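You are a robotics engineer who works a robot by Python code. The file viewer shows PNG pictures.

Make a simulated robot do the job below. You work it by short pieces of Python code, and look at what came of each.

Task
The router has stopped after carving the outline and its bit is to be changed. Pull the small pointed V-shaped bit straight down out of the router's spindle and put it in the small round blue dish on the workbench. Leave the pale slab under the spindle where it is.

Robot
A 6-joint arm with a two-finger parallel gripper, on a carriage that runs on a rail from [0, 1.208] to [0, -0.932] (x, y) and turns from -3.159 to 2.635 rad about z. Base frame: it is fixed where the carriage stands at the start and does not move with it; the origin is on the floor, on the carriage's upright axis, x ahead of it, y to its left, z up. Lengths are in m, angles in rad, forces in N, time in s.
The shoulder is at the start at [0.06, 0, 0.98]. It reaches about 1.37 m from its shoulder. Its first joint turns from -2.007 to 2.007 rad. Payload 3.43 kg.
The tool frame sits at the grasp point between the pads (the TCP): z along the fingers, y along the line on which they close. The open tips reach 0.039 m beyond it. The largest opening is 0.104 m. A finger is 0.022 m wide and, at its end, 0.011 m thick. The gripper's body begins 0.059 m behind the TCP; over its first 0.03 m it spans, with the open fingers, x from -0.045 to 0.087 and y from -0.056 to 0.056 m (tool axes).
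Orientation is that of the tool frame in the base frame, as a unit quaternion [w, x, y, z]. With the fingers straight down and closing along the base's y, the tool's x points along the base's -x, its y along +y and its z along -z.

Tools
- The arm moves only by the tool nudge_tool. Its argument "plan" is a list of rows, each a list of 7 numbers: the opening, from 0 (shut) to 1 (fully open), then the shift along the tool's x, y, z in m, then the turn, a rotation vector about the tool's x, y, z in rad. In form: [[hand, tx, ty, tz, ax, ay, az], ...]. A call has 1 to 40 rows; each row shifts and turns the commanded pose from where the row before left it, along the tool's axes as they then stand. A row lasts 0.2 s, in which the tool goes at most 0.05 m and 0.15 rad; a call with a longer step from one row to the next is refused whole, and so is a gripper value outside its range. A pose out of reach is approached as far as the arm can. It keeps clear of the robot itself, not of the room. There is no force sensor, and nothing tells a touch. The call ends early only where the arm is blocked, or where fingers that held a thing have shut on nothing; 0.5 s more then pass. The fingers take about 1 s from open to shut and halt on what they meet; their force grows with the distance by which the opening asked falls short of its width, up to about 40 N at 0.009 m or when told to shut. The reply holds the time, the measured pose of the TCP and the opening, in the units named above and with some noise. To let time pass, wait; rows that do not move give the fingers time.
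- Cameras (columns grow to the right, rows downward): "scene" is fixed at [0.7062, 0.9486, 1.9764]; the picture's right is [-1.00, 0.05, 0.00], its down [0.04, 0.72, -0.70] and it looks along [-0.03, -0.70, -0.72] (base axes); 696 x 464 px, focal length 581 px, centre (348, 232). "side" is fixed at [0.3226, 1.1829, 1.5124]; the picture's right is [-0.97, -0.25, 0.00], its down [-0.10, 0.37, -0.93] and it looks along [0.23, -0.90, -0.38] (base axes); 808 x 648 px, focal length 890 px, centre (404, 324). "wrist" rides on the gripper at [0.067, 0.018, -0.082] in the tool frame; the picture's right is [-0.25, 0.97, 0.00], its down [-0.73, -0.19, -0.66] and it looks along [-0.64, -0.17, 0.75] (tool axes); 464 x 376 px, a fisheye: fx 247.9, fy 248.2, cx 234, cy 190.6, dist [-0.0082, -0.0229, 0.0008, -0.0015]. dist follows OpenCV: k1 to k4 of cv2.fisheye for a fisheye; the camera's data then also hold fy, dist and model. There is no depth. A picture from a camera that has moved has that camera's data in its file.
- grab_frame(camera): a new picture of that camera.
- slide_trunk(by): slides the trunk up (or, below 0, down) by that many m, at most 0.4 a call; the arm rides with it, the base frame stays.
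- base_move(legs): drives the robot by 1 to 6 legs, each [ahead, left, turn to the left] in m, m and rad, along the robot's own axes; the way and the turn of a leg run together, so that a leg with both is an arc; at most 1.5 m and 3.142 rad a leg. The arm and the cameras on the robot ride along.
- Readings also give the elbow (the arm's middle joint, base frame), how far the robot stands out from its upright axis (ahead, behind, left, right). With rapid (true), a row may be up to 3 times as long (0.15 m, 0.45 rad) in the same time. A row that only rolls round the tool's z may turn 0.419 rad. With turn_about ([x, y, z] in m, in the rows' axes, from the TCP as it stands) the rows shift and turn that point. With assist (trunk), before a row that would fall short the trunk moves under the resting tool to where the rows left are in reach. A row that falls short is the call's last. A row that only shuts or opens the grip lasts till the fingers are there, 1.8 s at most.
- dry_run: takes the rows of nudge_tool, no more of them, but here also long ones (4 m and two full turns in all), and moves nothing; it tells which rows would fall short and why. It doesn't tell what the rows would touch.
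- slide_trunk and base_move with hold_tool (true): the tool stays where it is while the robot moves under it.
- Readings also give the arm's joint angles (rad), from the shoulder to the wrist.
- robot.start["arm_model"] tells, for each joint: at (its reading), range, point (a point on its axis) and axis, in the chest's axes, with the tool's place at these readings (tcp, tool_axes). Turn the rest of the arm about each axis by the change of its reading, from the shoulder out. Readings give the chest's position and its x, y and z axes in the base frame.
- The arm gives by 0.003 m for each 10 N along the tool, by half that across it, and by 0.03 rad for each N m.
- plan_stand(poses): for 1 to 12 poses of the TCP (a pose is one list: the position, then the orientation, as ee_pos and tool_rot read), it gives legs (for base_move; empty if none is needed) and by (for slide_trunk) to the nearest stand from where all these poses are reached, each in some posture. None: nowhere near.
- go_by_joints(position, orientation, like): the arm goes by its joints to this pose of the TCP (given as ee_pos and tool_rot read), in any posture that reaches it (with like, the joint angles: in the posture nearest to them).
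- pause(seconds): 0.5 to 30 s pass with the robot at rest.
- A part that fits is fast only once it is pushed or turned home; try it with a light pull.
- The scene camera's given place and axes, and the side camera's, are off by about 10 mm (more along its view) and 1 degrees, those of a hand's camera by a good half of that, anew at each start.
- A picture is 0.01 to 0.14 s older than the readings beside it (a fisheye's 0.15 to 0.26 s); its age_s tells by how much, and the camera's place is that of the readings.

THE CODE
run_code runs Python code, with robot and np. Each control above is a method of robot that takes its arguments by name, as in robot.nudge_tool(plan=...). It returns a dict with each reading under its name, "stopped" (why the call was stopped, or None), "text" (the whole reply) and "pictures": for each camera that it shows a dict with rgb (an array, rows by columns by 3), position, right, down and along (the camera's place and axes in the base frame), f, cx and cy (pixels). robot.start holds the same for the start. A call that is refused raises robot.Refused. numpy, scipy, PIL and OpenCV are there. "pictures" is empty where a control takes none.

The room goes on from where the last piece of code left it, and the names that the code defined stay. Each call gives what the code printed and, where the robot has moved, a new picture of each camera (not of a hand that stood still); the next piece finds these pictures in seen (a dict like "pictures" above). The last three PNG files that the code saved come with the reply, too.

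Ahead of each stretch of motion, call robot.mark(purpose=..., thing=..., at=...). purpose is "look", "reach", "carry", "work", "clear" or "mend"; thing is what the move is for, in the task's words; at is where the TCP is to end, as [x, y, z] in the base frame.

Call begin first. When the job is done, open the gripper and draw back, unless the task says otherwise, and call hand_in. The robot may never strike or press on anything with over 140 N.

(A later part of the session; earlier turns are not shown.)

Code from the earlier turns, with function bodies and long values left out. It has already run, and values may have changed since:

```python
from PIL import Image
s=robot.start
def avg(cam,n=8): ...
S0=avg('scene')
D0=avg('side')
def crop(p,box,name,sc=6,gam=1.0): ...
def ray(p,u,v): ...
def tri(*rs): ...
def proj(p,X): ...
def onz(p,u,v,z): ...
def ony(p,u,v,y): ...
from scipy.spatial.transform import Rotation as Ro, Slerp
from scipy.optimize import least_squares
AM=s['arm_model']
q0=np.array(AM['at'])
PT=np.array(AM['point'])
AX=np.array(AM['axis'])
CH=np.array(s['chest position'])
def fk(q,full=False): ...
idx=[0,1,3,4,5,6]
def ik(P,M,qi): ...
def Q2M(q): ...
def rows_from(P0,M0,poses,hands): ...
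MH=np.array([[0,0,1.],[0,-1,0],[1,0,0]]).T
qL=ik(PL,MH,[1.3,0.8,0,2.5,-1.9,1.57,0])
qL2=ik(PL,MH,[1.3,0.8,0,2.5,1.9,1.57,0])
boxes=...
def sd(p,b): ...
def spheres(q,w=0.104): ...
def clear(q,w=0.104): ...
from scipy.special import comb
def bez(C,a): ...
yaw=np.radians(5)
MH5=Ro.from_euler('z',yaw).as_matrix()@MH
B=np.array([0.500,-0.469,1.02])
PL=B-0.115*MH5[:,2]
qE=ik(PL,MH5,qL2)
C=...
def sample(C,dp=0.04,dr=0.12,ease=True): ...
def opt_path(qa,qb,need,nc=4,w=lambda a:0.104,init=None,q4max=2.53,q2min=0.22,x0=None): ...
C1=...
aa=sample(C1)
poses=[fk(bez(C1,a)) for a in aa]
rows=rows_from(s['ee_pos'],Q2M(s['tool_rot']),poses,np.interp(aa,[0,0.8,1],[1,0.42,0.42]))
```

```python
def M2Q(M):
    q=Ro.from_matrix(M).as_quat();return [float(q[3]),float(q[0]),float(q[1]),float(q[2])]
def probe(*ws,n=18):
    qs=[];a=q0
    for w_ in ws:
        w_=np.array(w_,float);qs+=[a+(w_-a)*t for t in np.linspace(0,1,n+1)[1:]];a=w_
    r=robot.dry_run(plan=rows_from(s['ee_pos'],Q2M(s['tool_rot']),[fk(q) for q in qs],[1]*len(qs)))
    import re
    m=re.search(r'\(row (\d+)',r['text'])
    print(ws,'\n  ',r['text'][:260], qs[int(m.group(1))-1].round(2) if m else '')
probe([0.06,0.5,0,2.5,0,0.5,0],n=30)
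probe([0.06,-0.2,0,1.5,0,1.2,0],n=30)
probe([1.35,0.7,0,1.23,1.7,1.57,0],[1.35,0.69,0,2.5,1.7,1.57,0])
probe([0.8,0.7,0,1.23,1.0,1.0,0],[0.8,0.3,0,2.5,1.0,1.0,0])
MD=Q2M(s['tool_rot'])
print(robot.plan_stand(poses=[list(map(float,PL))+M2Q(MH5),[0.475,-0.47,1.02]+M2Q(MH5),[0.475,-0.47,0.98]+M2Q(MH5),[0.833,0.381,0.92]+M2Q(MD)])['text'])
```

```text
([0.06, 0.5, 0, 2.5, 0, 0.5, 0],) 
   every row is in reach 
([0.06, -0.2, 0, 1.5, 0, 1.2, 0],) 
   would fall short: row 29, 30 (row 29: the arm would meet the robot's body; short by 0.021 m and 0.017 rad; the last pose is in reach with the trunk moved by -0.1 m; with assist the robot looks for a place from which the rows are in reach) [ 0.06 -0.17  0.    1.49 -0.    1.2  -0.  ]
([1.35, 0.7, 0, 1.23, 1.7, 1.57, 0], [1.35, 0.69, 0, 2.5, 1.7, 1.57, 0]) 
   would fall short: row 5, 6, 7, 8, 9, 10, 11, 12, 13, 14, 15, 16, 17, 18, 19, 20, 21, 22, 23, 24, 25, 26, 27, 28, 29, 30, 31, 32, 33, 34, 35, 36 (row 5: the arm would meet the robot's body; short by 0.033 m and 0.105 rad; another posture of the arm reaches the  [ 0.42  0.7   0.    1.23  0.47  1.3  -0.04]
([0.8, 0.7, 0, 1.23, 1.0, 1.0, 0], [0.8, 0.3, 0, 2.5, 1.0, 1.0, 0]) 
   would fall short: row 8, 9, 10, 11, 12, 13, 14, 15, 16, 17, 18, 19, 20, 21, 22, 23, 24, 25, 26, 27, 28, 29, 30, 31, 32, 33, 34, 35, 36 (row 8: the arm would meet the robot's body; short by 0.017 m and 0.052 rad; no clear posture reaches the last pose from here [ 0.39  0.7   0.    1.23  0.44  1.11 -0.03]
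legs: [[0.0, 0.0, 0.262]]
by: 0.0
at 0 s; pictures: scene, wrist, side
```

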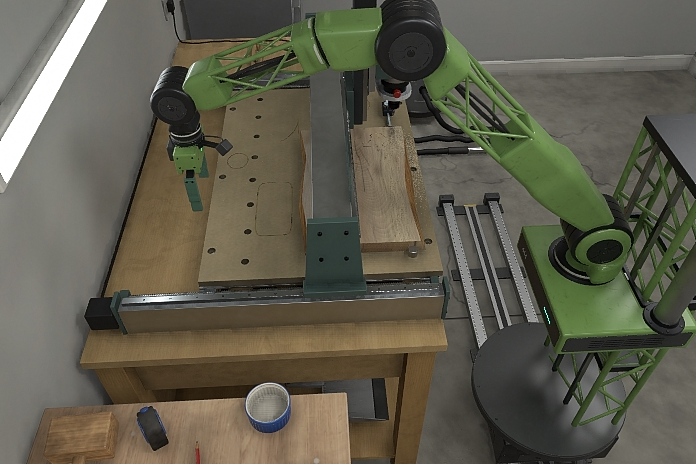

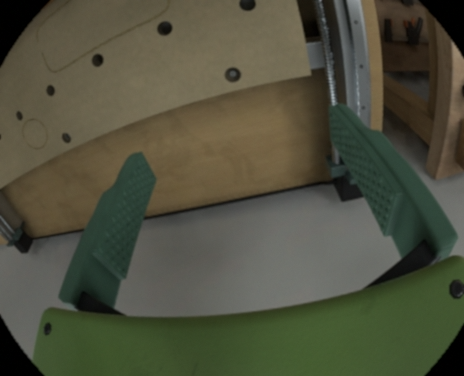

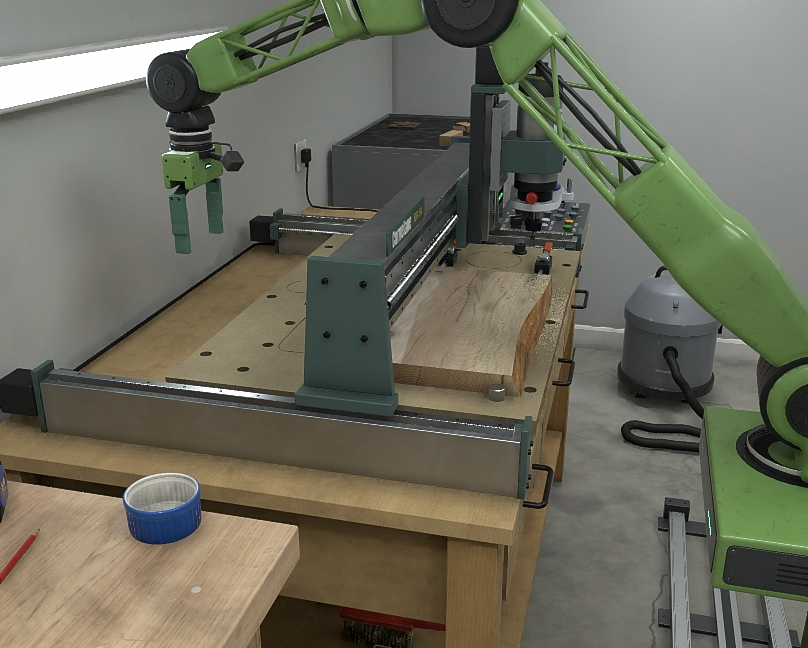

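```python
probe([1.5,0.706,0,1.234,0,1.2,-0.06],n=40)
probe([-1.5,0.706,0,1.234,0,1.2,-0.06],n=40)
probe([0.06,1.1,0,1.234,0,0.8,-0.06],[0.9,1.1,0,1.234,0,0.8,-0.06])
probe([0.06,0.4,0,2.3,0,0.8,-0.06],[-1.2,0.4,0,2.3,0,0.8,-0.06])
print(robot.plan_stand(poses=[list(map(float,PL))+M2Q(MH5),[0.475,-0.47,1.02]+M2Q(MH5),[0.475,-0.47,0.98]+M2Q(MH5)])['text'])
crop(S0,(500,100,696,400),'a.png',4,0.7)
```

```text
([1.5, 0.706, 0, 1.234, 0, 1.2, -0.06],) 
   would fall short: row 9, 10, 11, 12, 13, 14, 15, 16, 17, 18, 19, 20, 21, 22, 23, 24, 25, 26, 27, 28, 29, 30, 31, 32, 33, 34, 35, 36, 37, 38, 39, 40 (row 9: the arm would meet the robot's body; short by 0.018 m and 0.017 rad; another posture of the arm reaches  [ 0.39  0.71  0.    1.23 -0.    1.2  -0.06]
([-1.5, 0.706, 0, 1.234, 0, 1.2, -0.06],) 
   would fall short: row 12, 13, 14, 15, 16, 17, 18, 19, 20, 21, 22, 23, 24, 25, 26, 27, 28, 29, 30, 31, 32, 33, 34, 35, 36, 37, 38, 39, 40 (row 12: the arm would meet the robot's body; short by 0.031 m and 0.035 rad; another posture of the arm reaches the last p [-0.41  0.71  0.    1.23 -0.    1.2  -0.06]
([0.06, 1.1, 0, 1.234, 0, 0.8, -0.06], [0.9, 1.1, 0, 1.234, 0, 0.8, -0.06]) 
   would fall short: row 25, 26, 27, 28, 29, 30, 31, 32, 33, 34, 35, 36 (row 25: the arm would meet the robot's body; short by 0.018 m and 0.017 rad; no clear posture reaches the last pose from here; with assist the robot looks for a place from which the rows are [ 0.39  1.1   0.    1.23  0.    0.8  -0.06]
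([0.06, 0.4, 0, 2.3, 0, 0.8, -0.06], [-1.2, 0.4, 0, 2.3, 0, 0.8, -0.06]) 
   would fall short: row 25, 26, 27, 28, 29, 30, 31, 32, 33, 34, 35, 36 (row 25: the arm would meet the robot's body; short by 0.026 m and 0.052 rad; another posture of the arm reaches the last pose; with assist the robot looks for a place from which the rows are [-0.43  0.4   0.    2.3   0.    0.8  -0.06]
legs: [[0.0, 0.0753, 0.0]]
by: 0.0
at 0 s; pictures: scene, wrist, side, a.png
```

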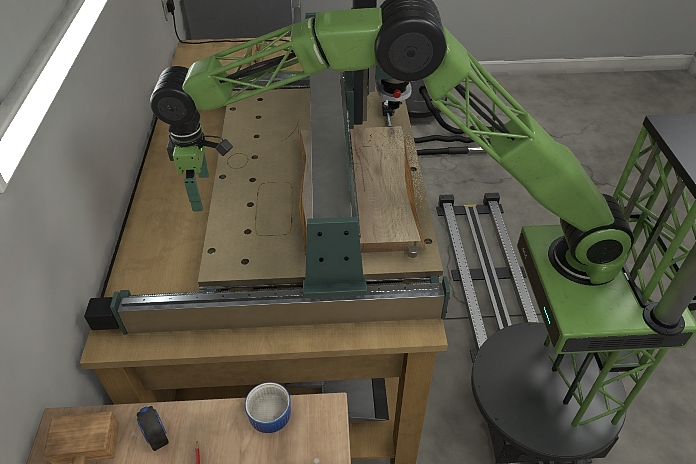

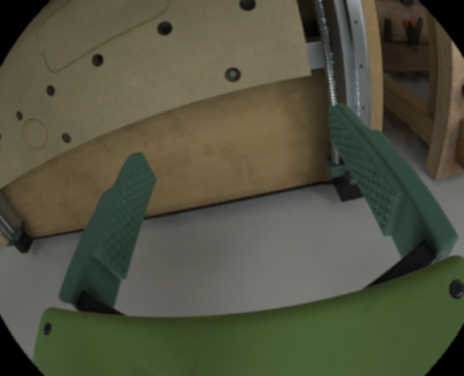

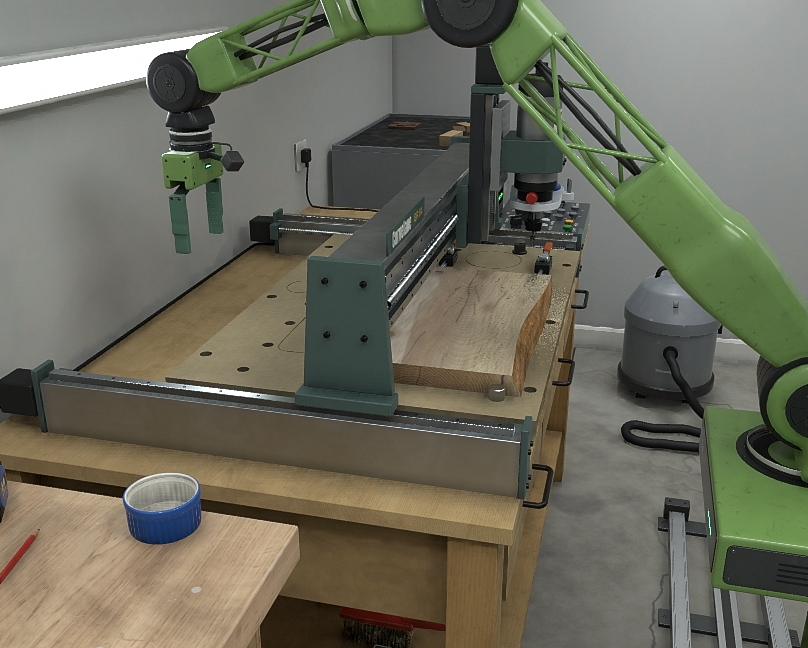

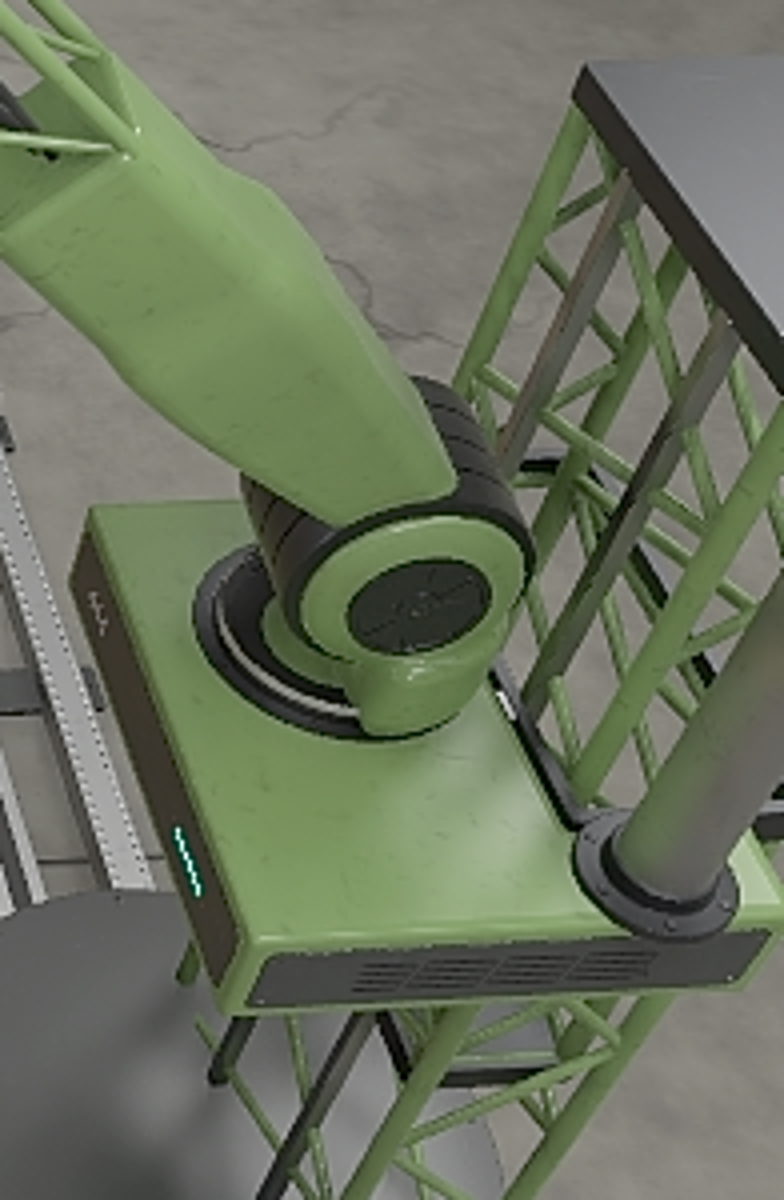

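```python
BASE=[0.0,-0.0012,0.0,0.9796]
def fk(q,full=False):
    R=Ro.from_euler('z',BASE[2]).as_matrix();t=np.array([BASE[0],BASE[1],BASE[3]]);pts=[]
    for i in range(7):
        pts.append(R@PT[i]+t)
        if i==2: continue
        Ri=Ro.from_rotvec(AX[i]/np.linalg.norm(AX[i])*(q[i]-q0[i])).as_matrix()
        t=t+R@(PT[i]-Ri@PT[i]);R=R@Ri
    P=R@np.array(AM['tcp'])+t;M=R@np.array(AM['tool_axes']).T
    return (P,M,pts) if full else (P,M)
qA=np.array([0.24,0.10,0,2.33,0.85,1.0,-0.05])
CA=opt_path(q0,qA,lambda a:0.06,nc=2,w=lambda a:0.104-0.06*a,q2min=0.05)
aa=sample(CA,dp=0.042)
for a in aa:
    q=bez(CA,a);P,M=fk(q);print(round(a,2),P,M[:,2],q[idx].round(2),clear(q,0.104-0.06*a))
posesA=[fk(bez(CA,a)) for a in aa]
rowsA=rows_from(s['ee_pos'],Q2M(s['tool_rot']),posesA,np.interp(aa,[0,1],[1,0.42]))
print(len(rowsA),robot.dry_run(plan=rowsA)['text'])
for yb in(0.125,0.15):
  for t in np.linspace(0,1,9):
    BASE=[0,yb*t,-1.1*t,0.9796];print(round(t,2),fk(qA)[0],clear(qA,0.044))
  for P in (PL,B-0.025*MH5[:,2],B-0.025*MH5[:,2]-[0,0,0.045]): print(ik(P,MH5,[0.2,0.7,0,2.3,1.7,1.57,0]))
qE=ik(PL,MH5,[0.2,0.7,0,2.3,1.7,1.57,0]);qG=ik(B-0.025*MH5[:,2]-[0,0,0.045],MH5,qE)
for t in np.linspace(0,1,9):
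    q=qA+(qE-qA)*t;print(fk(q)[0],clear(q,0.044))
BASE=[0.0,-0.0012,0.0,0.9796]
probe(qA,qE,qG,n=13)
```

```text
0.03 [ 0.9756 -0.0564  1.1461] [ 0.0024  0.0171 -0.9999] [ 0.06  0.68  1.26  0.02  1.2  -0.06] (0.141, 'cam', 'gantry')
0.08 [ 0.9528 -0.0517  1.1633] [ 0.0077  0.0504 -0.9987] [ 0.07  0.64  1.31  0.05  1.19 -0.07] (0.134, 'cam', 'gantry')
0.16 [ 0.9194 -0.0457  1.187 ] [ 0.0159  0.0967 -0.9952] [ 0.08  0.58  1.38  0.11  1.17 -0.07] (0.133, 'cam', 'gantry')
0.23 [ 0.8849 -0.0401  1.2091] [ 0.0245  0.1427 -0.9895] [ 0.08  0.52  1.45  0.16  1.16 -0.07] (0.102, 'fing', 'gantry')
0.3 [ 0.849  -0.0346  1.2288] [ 0.0332  0.1892 -0.9814] [ 0.09  0.45  1.52  0.21  1.16 -0.06] (0.076, 'fing', 'gantry')
0.37 [ 0.8116 -0.0288  1.2456] [ 0.0417  0.237  -0.9706] [ 0.11  0.39  1.6   0.27  1.15 -0.06] (0.06, 'fing', 'gantry')
0.44 [ 0.7729 -0.0227  1.2587] [ 0.0499  0.2865 -0.9568] [ 0.12  0.33  1.67  0.33  1.14 -0.05] (0.063, 'fing', 'gantry')
0.52 [ 0.733  -0.016   1.2671] [ 0.0576  0.3381 -0.9394] [ 0.13  0.28  1.75  0.39  1.13 -0.04] (0.07, 'fing', 'gantry')
0.59 [ 0.6924 -0.0088  1.2697] [ 0.0645  0.3917 -0.9178] [ 0.15  0.22  1.84  0.46  1.12 -0.04] (0.072, 'fing', 'gantry')
0.68 [ 0.652  -0.001   1.2655] [ 0.0704  0.4465 -0.892 ] [ 0.16  0.17  1.93  0.53  1.1  -0.03] (0.068, 'fing', 'gantry')
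0.76 [0.6133 0.0069 1.2535] [ 0.0755  0.5006 -0.8624] [ 0.18  0.14  2.03  0.61  1.08 -0.03] (0.059, 'fing', 'gantry')
0.84 [0.5777 0.0144 1.2341] [ 0.0796  0.5508 -0.8309] [ 0.2   0.11  2.13  0.69  1.06 -0.03] (0.063, 'fing', 'gantry')
0.92 [0.5457 0.0211 1.2087] [ 0.0828  0.594  -0.8002] [ 0.22  0.1   2.23  0.77  1.03 -0.04] (0.067, 'fing', 'gantry')
0.97 [0.5254 0.0251 1.1885] [ 0.0841  0.6192 -0.7807] [ 0.23  0.1   2.3   0.82  1.01 -0.05] (0.07, 'fing', 'gantry')
1.0 [0.5157 0.0269 1.1779] [ 0.0845  0.6302 -0.7718] [ 0.24  0.1   2.33  0.85  1.   -0.05] (0.074, 'fing', 'gantry')
15 every row is in reach
0.0 [0.5157 0.0281 1.1779] (0.074, 'fing', 'gantry')
0.12 [ 0.5147 -0.0272  1.1779] (0.071, 'fing', 'gantry')
0.25 [ 0.504  -0.0817  1.1779] (0.077, 'fing', 'gantry')
0.38 [ 0.4837 -0.1341  1.1779] (0.08, 'wr', 'spindle')
0.5 [ 0.4544 -0.1831  1.1779] (0.057, 'wr', 'spindle')
0.62 [ 0.4164 -0.2274  1.1779] (0.069, 'wr', 'spindle')
0.75 [ 0.3706 -0.266   1.1779] (0.077, 'body', 'spindle')
0.88 [ 0.3178 -0.2978  1.1779] (0.1, 'body', 'spindle')
1.0 [ 0.259  -0.3219  1.1779] (0.137, 'fing', 'spindle')
[0.2223 0.7131 0.     2.309  1.7309 1.5516 0.118 ]
[0.0757 0.7215 0.     2.2631 1.8751 1.5233 0.1498]
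[0.0757 0.7949 0.     2.266  1.8777 1.5463 0.0769]
0.0 [0.5157 0.0281 1.1779] (0.074, 'fing', 'gantry')
0.12 [ 0.5147 -0.0241  1.1779] (0.071, 'fing', 'gantry')
0.25 [ 0.504  -0.0755  1.1779] (0.077, 'fing', 'gantry')
0.38 [ 0.4837 -0.1247  1.1779] (0.09, 'wr', 'spindle')
0.5 [ 0.4544 -0.1706  1.1779] (0.068, 'wr', 'spindle')
0.62 [ 0.4164 -0.2118  1.1779] (0.078, 'wr', 'spindle')
0.75 [ 0.3706 -0.2472  1.1779] (0.093, 'body', 'spindle')
0.88 [ 0.3178 -0.2759  1.1779] (0.112, 'body', 'spindle')
1.0 [ 0.259  -0.2969  1.1779] (0.151, 'fing', 'spindle')
[0.2323 0.7229 0.     2.2559 1.72   1.5463 0.161 ]
[0.0909 0.7319 0.     2.2119 1.858  1.514  0.1895]
[0.0909 0.8026 0.     2.2148 1.8613 1.535  0.119 ]
[ 0.259  -0.2969  1.1779] (0.151, 'fing', 'spindle')
[ 0.2818 -0.3121  1.1628] (0.122, 'fing', 'spindle')
[ 0.3035 -0.3297  1.1477] (0.093, 'fing', 'spindle')
[ 0.3236 -0.35    1.132 ] (0.064, 'fing', 'spindle')
[ 0.3417 -0.3727  1.115 ] (0.037, 'fing', 'spindle')
[ 0.3573 -0.3975  1.0958] (0.021, 'fing', 'spindle')
[ 0.3701 -0.424   1.0738] (0.01, 'fing', 'spindle')
[ 0.3795 -0.4515  1.0487] (0.005, 'fing', 'spindle')
[ 0.3854 -0.479   1.02  ] (0.028, 'fing', 'spindle')
(array([ 0.24,  0.1 ,  0.  ,  2.33,  0.85,  1.  , -0.05]), array([0.2323, 0.7229, 0.    , 2.2559, 1.72  , 1.5463, 0.161 ]), array([0.0909, 0.8026, 0.    , 2.2148, 1.8613, 1.535 , 0.119 ])) 
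   every row is in reach
at 0 s; pictures: scene, wrist, side
```

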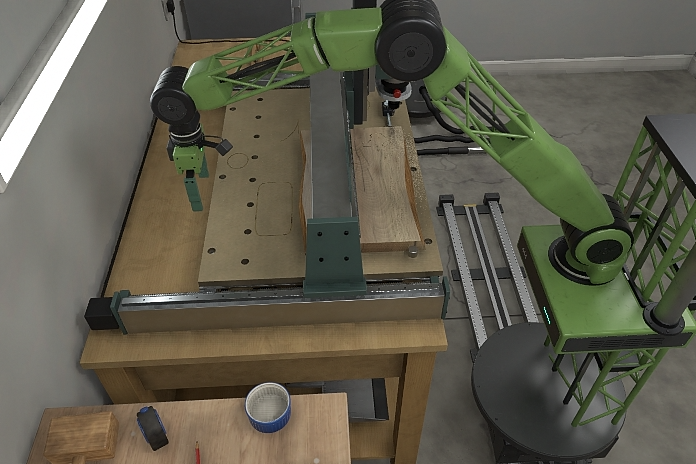

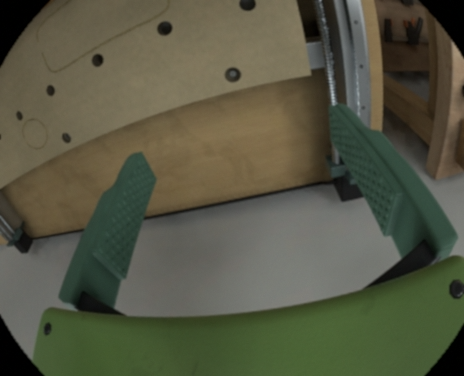

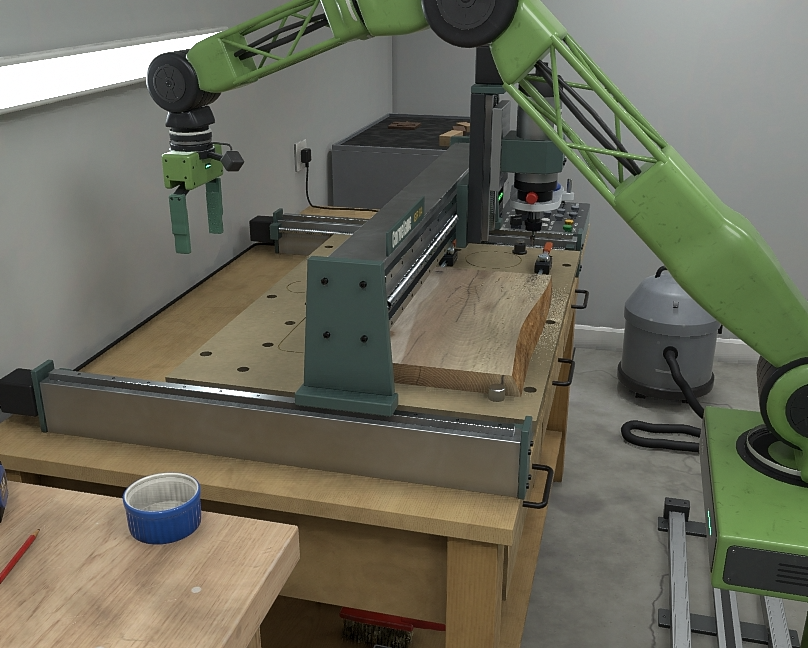

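```python
LOG=[]
def show(r):
    print({k:v for k,v in r.items() if k not in('pictures','text')})
def snap(r,n=5):
    d={c:avg(c,n) for c in('scene','side','wrist')};d['r']=r;LOG.append(d);return d
snap(s)
robot.mark(purpose='reach',thing='V-shaped bit',at=[0.475,-0.47,1.02])
r=robot.nudge_tool(plan=rowsA);show(r);L1=snap(r)
```

```text
{'stopped': None, 'clock': 3.4, 'ee_pos': [0.5154, 0.0253, 1.1791], 'tool_rot': [-0.086, 0.357, 0.87, 0.33], 'gripper_width': 0.0446, 'joint angles': [0.25, 0.101, 0.0, 2.327, 0.85, 1.011, -0.052], 'elbow': [0.1735, -0.0291, 1.6609], "joints allow a turn about the tool's z of": [2.967, -2.967], 'trunk travel left (down, up)': [-0.595, 0.395], 'robot x, y, heading': [-0.0006, -0.0027, -0.003], 'stands out': [0.568, 0.255, 1.438, 1.162], 'chest position': [-0.0002, -0.0012, 0.9796], 'chest axes': [[1.0, 0.0, 0.0001], [0.0, 1.0, 0.0], [-0.0001, 0.0, 1.0]]}
at 3 s; pictures: scene, wrist, side
```

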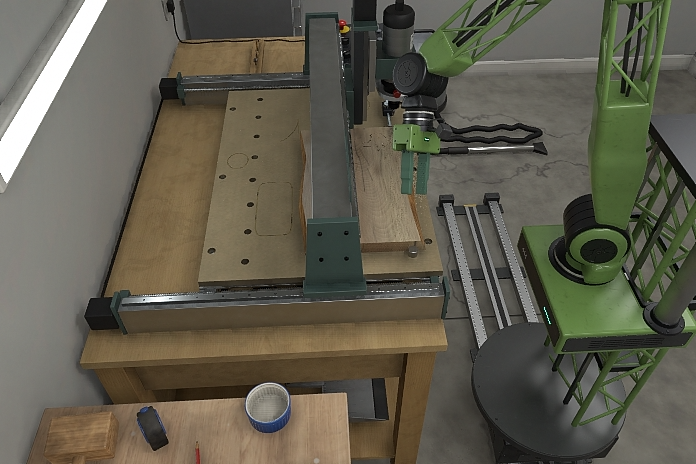

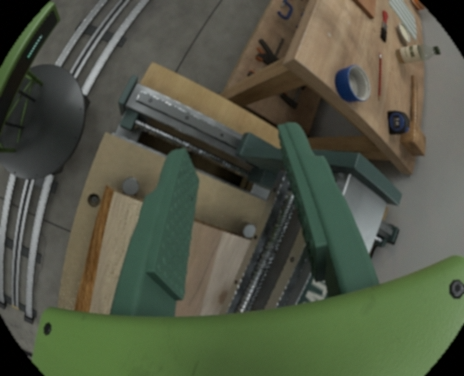

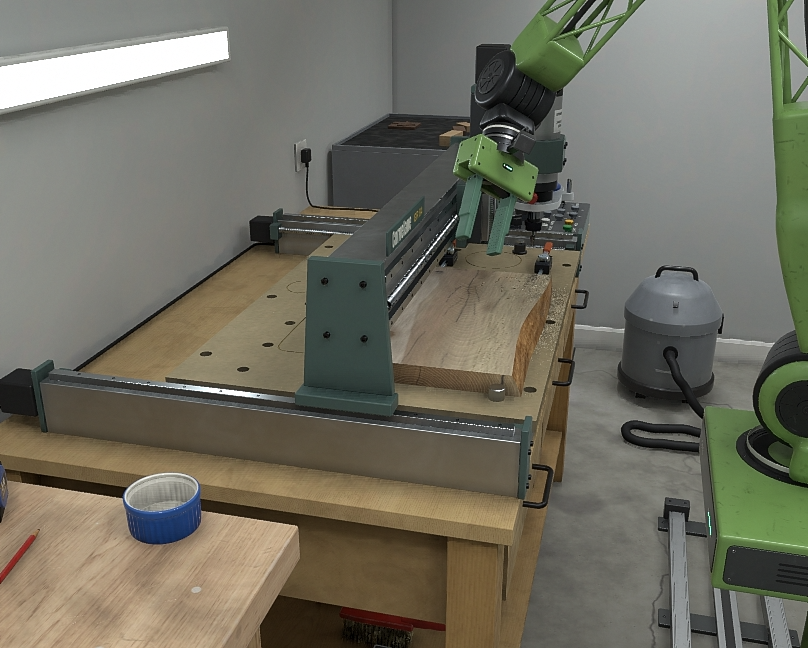

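```python
r=robot.base_move(legs=[[0,0.17,-1.1]]);show(r);L2=snap(r)
```

```text
{'stopped': None, 'clock': 6.7, 'ee_pos': [0.2692, -0.3013, 1.1796], 'tool_rot': [0.093, 0.749, 0.568, 0.327], 'gripper_width': 0.0446, 'joint angles': [0.25, 0.101, 0.0, 2.327, 0.846, 1.011, -0.051], 'elbow': [0.058, -0.0279, 1.6634], 'trunk travel left (down, up)': [-0.595, 0.395], 'robot x, y, heading': [0.0005, 0.1378, -1.072], 'stands out': [1.205, 1.205, 0.742, 0.743], 'chest position': [0.0005, 0.1397, 0.9804], 'chest axes': [[0.4804, -0.8771, 0.0001], [0.8771, 0.4804, 0.0], [-0.0001, 0.0001, 1.0]], 'cut short': 'leg 1'}
at 7 s; pictures: scene, wrist, side
```

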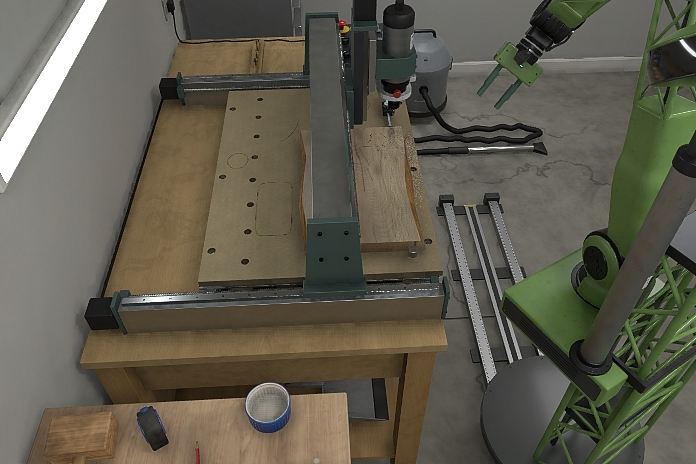

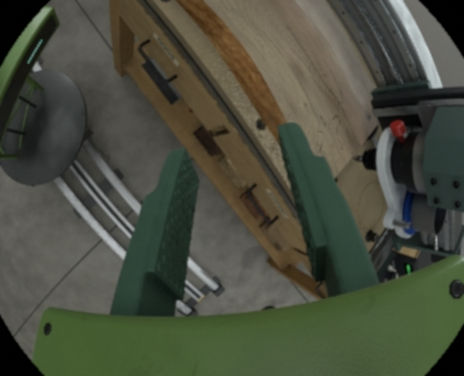

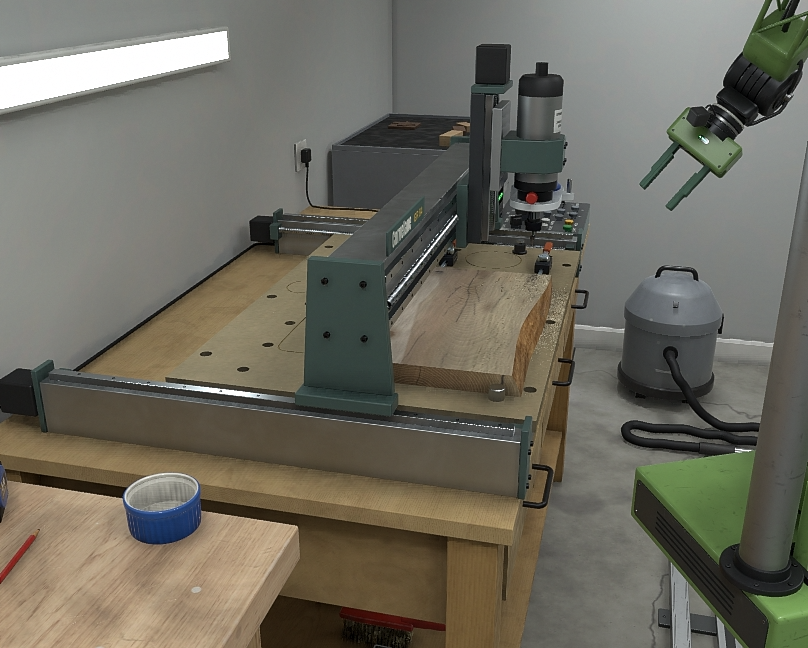

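```python
W2=L2['wrist']
crop(W2,(335,105,464,265),'a.png',7,0.6)
print('red',tri(ray(W2,399,128),ray(D0,531.8,198),ray(S0,397.1,93.5)))
print('bit',tri(ray(W2,359,159),ray(D0,532.7,236),ray(S0,393,112)))
print('pin',tri(ray(W2,400,222),ray(D0,569,186)))
BASE=[r['chest position'][0],r['chest position'][1],np.arctan2(r['chest axes'][0][1],r['chest axes'][0][0]),r['chest position'][2]]
qc=ik(np.array(r['ee_pos']),Q2M(r['tool_rot']),r['joint angles']);print(qc)
print(ik(PL,MH5,qE))
```

```text
red (array([ 0.5038, -0.4112,  1.1122]), [np.float64(0.005), np.float64(0.0056), np.float64(0.0032)])
bit (array([ 0.5037, -0.464 ,  1.0202]), [np.float64(0.0025), np.float64(0.0049), np.float64(0.0055)])
pin (array([ 0.4433, -0.5213,  1.1132]), [np.float64(0.004), np.float64(0.004)])
[ 0.2508  0.102   0.      2.3267  0.8468  1.0112 -0.0532]
[0.2623 0.7201 0.     2.2772 1.7208 1.549  0.1426]
at 7 s; pictures: a.png
```

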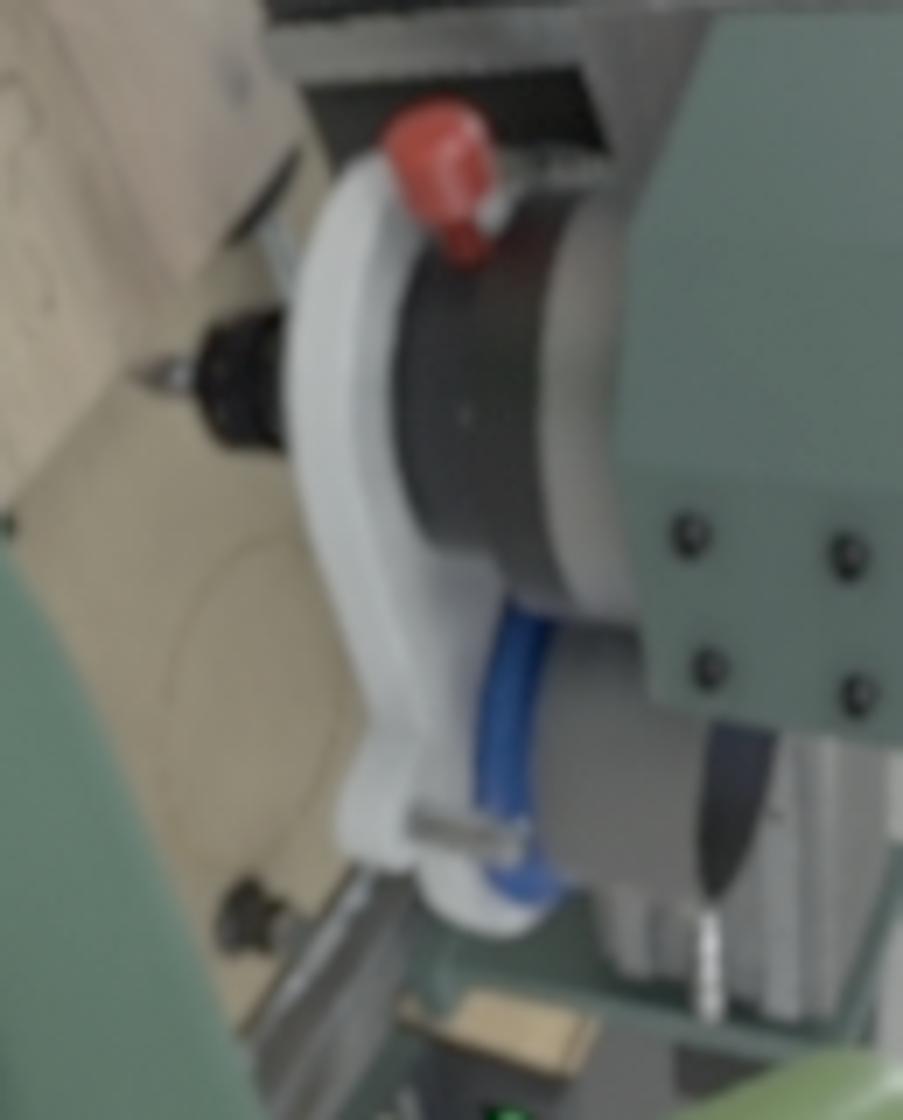

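```python
B=np.array([0.503,-0.464,1.019]);PL=B-[0.088,0,0]
P0=np.array(r['ee_pos']);M0=Q2M(r['tool_rot'])
def cart(ctrl,Ma,Mb,rot=lambda a:a,dp=0.04,dr=0.12,tail=(0.7,0.35),head=(0.35,0.7)):
    sl=Slerp([0,1],Ro.from_matrix([Ma,Mb]));g=lambda a:(bez(ctrl,a),sl(float(np.clip(rot(a),0,1))).as_matrix())
    A=np.linspace(0,1,300);F=[g(a) for a in A]
    ds=[max(np.linalg.norm(F[i+1][0]-F[i][0])/dp,Ro.from_matrix(F[i][1].T@F[i+1][1]).magnitude()/dr) for i in range(299)]
    S=np.r_[0,np.cumsum(ds)];n=max(0,int(np.ceil(S[-1]-sum(tail)-sum(head))))
    wt=np.r_[head,np.ones(n),tail]
    return [g(a) for a in np.interp(np.cumsum(wt)/wt.sum()*S[-1],S,A)]
def check(poses,q,w=0.044):
    for P,M in poses:
        q=ik(P,M,q);print(P,M[:,2].round(2),q[idx].round(2),clear(q,w))
    return q
ps=cart([P0,np.array([0.28,-0.39,1.09]),np.array([0.33,-0.464,1.019]),PL],M0,MH,rot=lambda a:1-(1-a)**1.25,dp=0.03)
check(ps,qc)
rows=rows_from(P0,M0,ps,[0.42]*len(ps));t=robot.dry_run(plan=rows)['text'];print(t)
qq=qc;ok=True
for P,M in ps:
    qq=ik(P,M,qq);ok&=qq[0]<0.35 and clear(qq,0.044)[0]>0.015
if t.startswith('every') and ok:
    r=robot.nudge_tool(plan=rows);show(r);L3=snap(r,8)
```

```text
[ 0.27   -0.3075  1.1733] [ 0.62  0.24 -0.75] [ 0.26  0.12  2.33  0.88  1.02 -0.06] (0.136, 'fing', 'spindle')
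[ 0.2721 -0.32    1.1608] [ 0.65  0.26 -0.71] [ 0.28  0.17  2.33  0.93  1.05 -0.08] (0.126, 'fing', 'spindle')
[ 0.276  -0.3375  1.1432] [ 0.71  0.27 -0.65] [ 0.31  0.23  2.33  1.01  1.08 -0.09] (0.113, 'fing', 'spindle')
[ 0.2812 -0.3548  1.126 ] [ 0.76  0.28 -0.59] [ 0.33  0.29  2.33  1.09  1.12 -0.1 ] (0.101, 'fing', 'spindle')
[ 0.2876 -0.3716  1.1094] [ 0.81  0.28 -0.52] [ 0.34  0.35  2.33  1.16  1.16 -0.1 ] (0.09, 'fing', 'spindle')
[ 0.2955 -0.3878  1.0933] [ 0.85  0.27 -0.45] [ 0.35  0.41  2.33  1.24  1.2  -0.1 ] (0.082, 'fing', 'spindle')
[ 0.3048 -0.4032  1.0781] [ 0.89  0.25 -0.38] [ 0.35  0.46  2.33  1.32  1.25 -0.09] (0.073, 'fing', 'spindle')
[ 0.3159 -0.4178  1.0639] [ 0.92  0.23 -0.31] [ 0.34  0.52  2.33  1.39  1.29 -0.07] (0.063, 'fing', 'spindle')
[ 0.3288 -0.4312  1.0508] [ 0.95  0.2  -0.24] [ 0.33  0.57  2.33  1.48  1.34 -0.05] (0.052, 'fing', 'spindle')
[ 0.3441 -0.4431  1.0392] [ 0.97  0.15 -0.18] [ 0.31  0.61  2.33  1.56  1.39 -0.03] (0.041, 'fing', 'spindle')
[ 0.3623 -0.4531  1.0295] [ 0.99  0.11 -0.11] [0.29 0.65 2.33 1.66 1.44 0.01] (0.032, 'fing', 'spindle')
[ 0.3848 -0.4607  1.0222] [ 1.    0.05 -0.05] [0.25 0.69 2.33 1.76 1.5  0.05] (0.026, 'fing', 'spindle')
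[ 0.4047 -0.4636  1.0194] [ 1.    0.01 -0.01] [0.22 0.71 2.33 1.84 1.53 0.08] (0.026, 'fing', 'spindle')
[ 0.415 -0.464  1.019] [ 1. -0.  0.] [0.2  0.71 2.33 1.87 1.54 0.09] (0.021, 'fing', 'nut')
every row is in reach
{'stopped': None, 'clock': 10.0, 'ee_pos': [0.4147, -0.4651, 1.0208], 'tool_rot': [0.0, 0.708, 0.0, 0.706], 'gripper_width': 0.0446, 'joint angles': [0.199, 0.71, 0.0, 2.332, 1.873, 1.539, 0.096], 'elbow': [0.1718, -0.3769, 1.4733], "joints allow a turn about the tool's z of": [2.793, -2.967], 'trunk travel left (down, up)': [-0.595, 0.395], 'robot x, y, heading': [0.0006, 0.1379, -1.072], 'stands out': [1.206, 1.205, 0.742, 0.743], 'chest position': [0.0007, 0.1398, 0.9804], 'chest axes': [[0.4801, -0.8772, -0.0001], [0.8772, 0.4801, -0.0001], [0.0001, 0.0, 1.0]]}
at 10 s; pictures: scene, wrist, side
```

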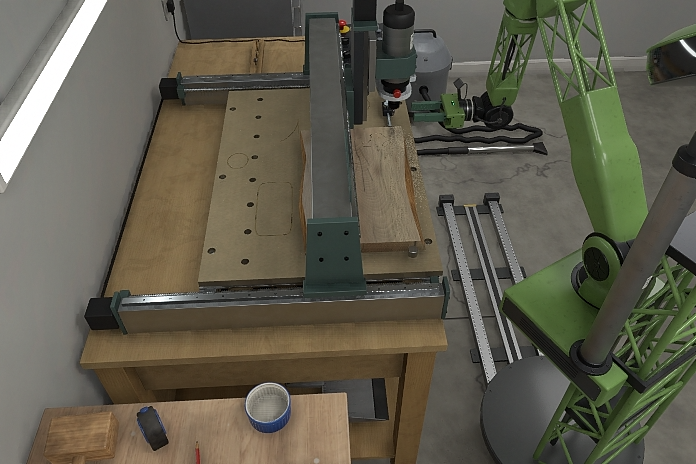

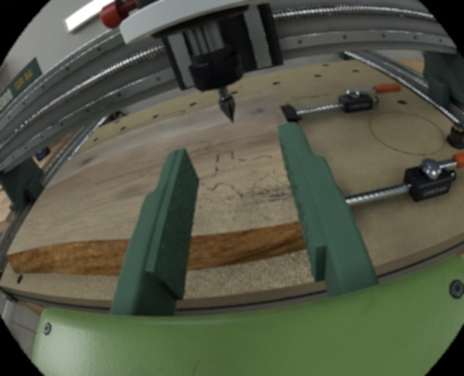

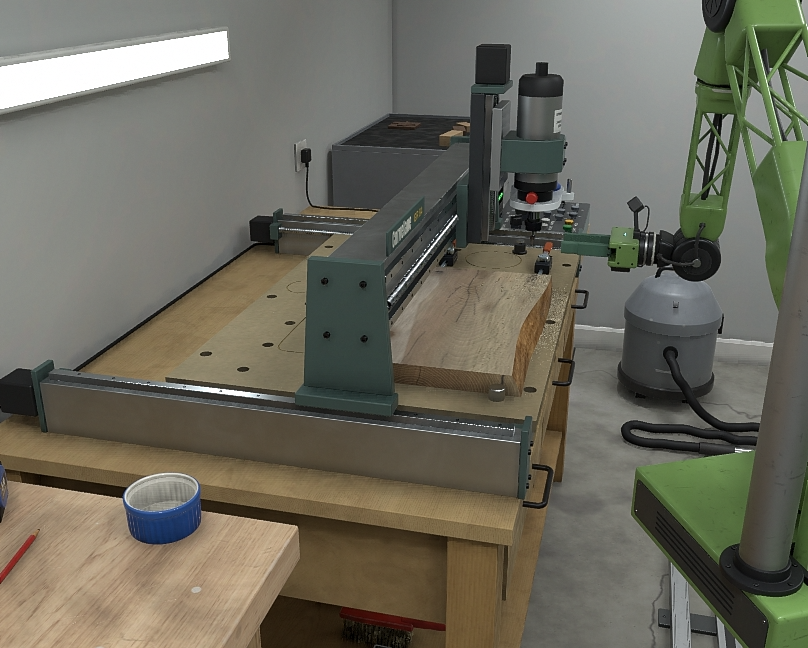

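```python
W3=L3['wrist'];D3=L3['side'];S3=L3['scene']
from PIL import ImageDraw
def over(p,box,name,sc,pts,gam=0.7):
    a=((p['rgb']/255.)**gam*255).astype(np.uint8)
    im=Image.fromarray(a).crop(box); im=im.resize((im.width*sc,im.height*sc),Image.BICUBIC);d=ImageDraw.Draw(im)
    for X in pts:
        u,v=(proj(p,X)-box[:2])*sc;d.ellipse([u-2,v-2,u+2,v+2],fill=(255,0,0))
    im.save(name)
def tips(r):
    P=np.array(r['ee_pos']);M=Q2M(r['tool_rot']);w=r['gripper_width']
    return [P+M@[x,sy*(w/2+t),0.039] for x in(.011,-.011) for sy in(-1,1) for t in(0,.011)]
over(W3,(160,40,320,190),'a.png',7,tips(r))
over(D3,(515,205,625,275),'b.png',11,tips(r))
over(W3,(200,70,260,130),'c.png',16,[])
for X in tips(r):print(X,proj(W3,X),proj(D3,X))
```

```text
[ 0.4537 -0.4428  1.0317] [184.6454 132.406 ] [555.8671 236.1536]
[ 0.4537 -0.4318  1.0317] [166.8422 137.4669] [555.2743 237.7995]
[ 0.4537 -0.4874  1.0317] [264.6153 112.9819] [558.2006 229.6743]
[ 0.4537 -0.4984  1.0317] [285.0141 108.8813] [558.7594 228.1225]
[ 0.4537 -0.4428  1.0097] [197.7577 163.82  ] [555.1441 247.4005]
[ 0.4537 -0.4318  1.0097] [180.9416 167.825 ] [554.55   249.1047]
[ 0.4537 -0.4874  1.0097] [271.9235 147.5463] [557.4831 240.6911]
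[ 0.4537 -0.4984  1.0097] [290.6821 143.7893] [558.0433 239.084 ]
at 10 s; pictures: a.png, b.png, c.png
```

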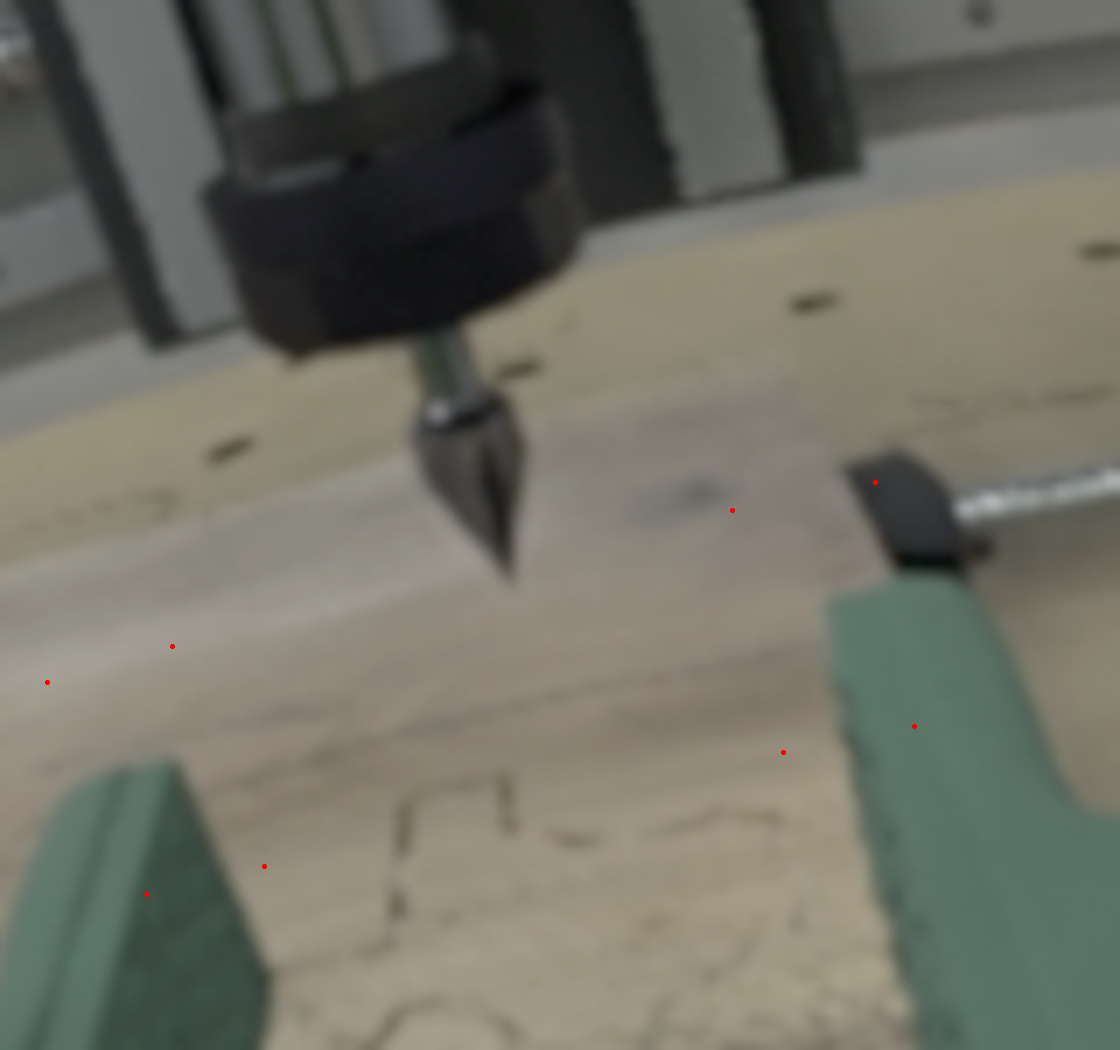

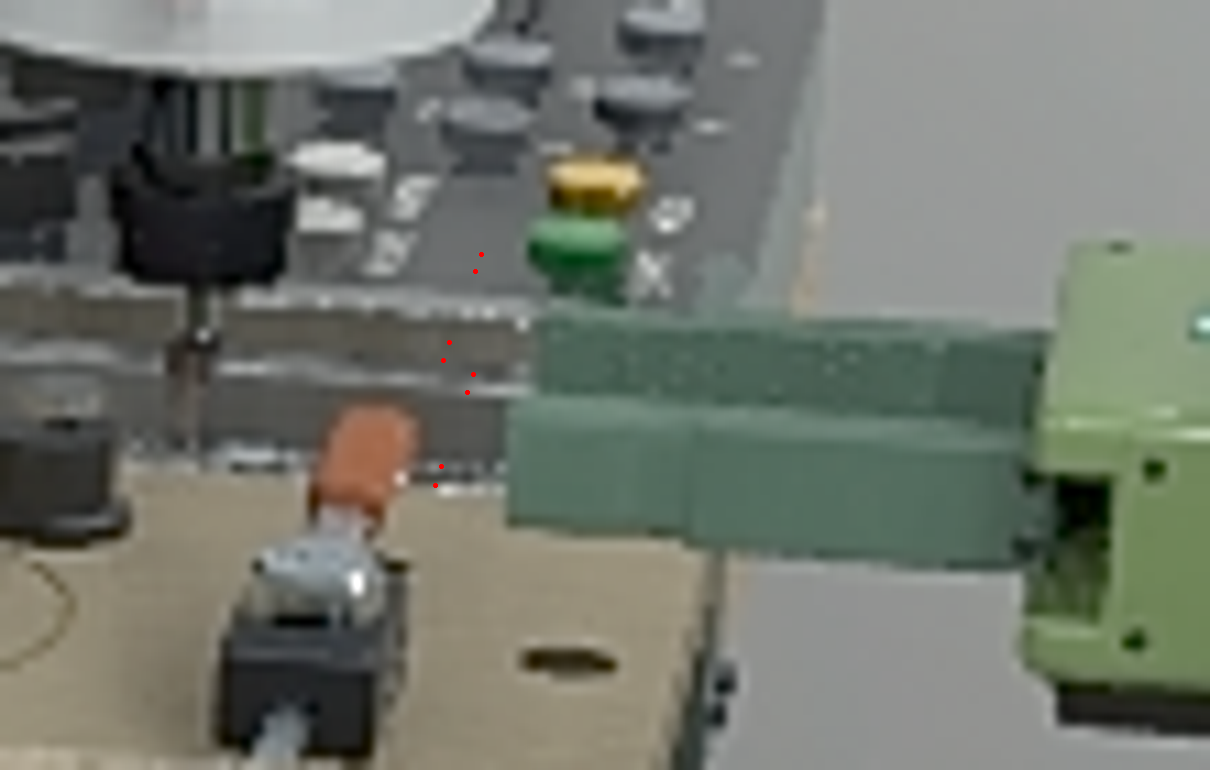

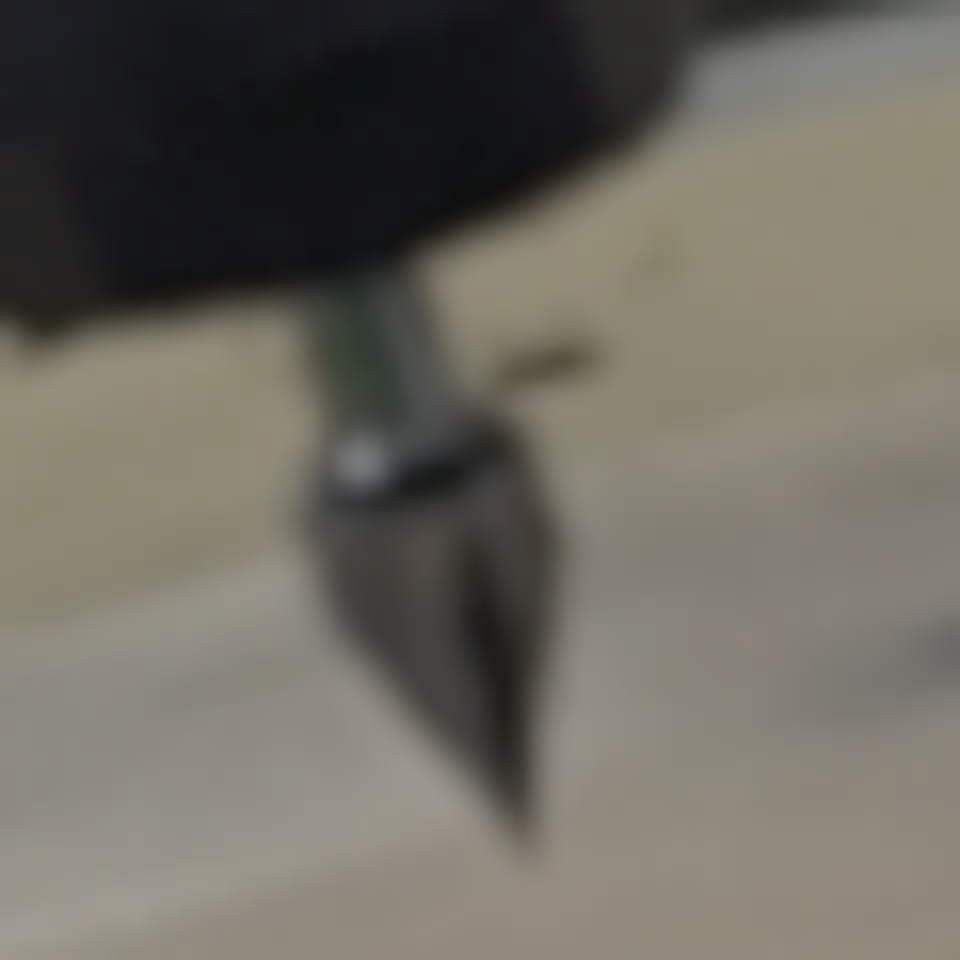

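```python
def grid(p,box,sc,gam=0.7,step=10):
    a=((p['rgb']/255.)**gam*255).astype(np.uint8)
    im=Image.fromarray(a).crop(box); im=im.resize((im.width*sc,im.height*sc),Image.BICUBIC);d=ImageDraw.Draw(im)
    for u in range(-(-box[0]//step)*step,box[2],step):
        d.text(((u-box[0])*sc+2,0),str(u),fill=(255,255,0))
        for v in range(-(-box[1]//step)*step,box[3],step):
            x,y=(u-box[0])*sc,(v-box[1])*sc;d.rectangle([x-1,y-1,x,y],fill=(255,255,0))
    for v in range(-(-box[1]//step)*step,box[3],step): d.text((0,(v-box[1])*sc+2),str(v),fill=(255,255,0))
    return im
def mont(ims,name,cols=2):
    w=max(i.width for i in ims);h=max(i.height for i in ims);o=Image.new('RGB',(w*cols,h*-(-len(ims)//cols)))
    for k,i in enumerate(ims):o.paste(i,(k%cols*w,k//cols*h))
    o.save(name)
L0=LOG[0]
mont([grid(L0['wrist'],(100,130,180,210),7),grid(L0['wrist'],(310,90,390,170),7),grid(L3['wrist'],(140,130,220,210),7),grid(L3['wrist'],(260,110,340,190),7)],'a.png')
mont([grid(L0['side'],(160,190,240,270),7),grid(L1['side'],(440,190,520,270),7),grid(L2['side'],(630,140,710,220),7),grid(L3['side'],(550,210,630,290),7)],'b.png')
mont([grid(L0['scene'],(160,150,240,230),7),grid(L1['scene'],(380,130,460,210),7),grid(L2['scene'],(460,50,540,130),7),grid(L3['scene'],(380,70,460,150),7)],'c.png')
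```

```text
at 10 s; pictures: a.png, b.png, c.png
```

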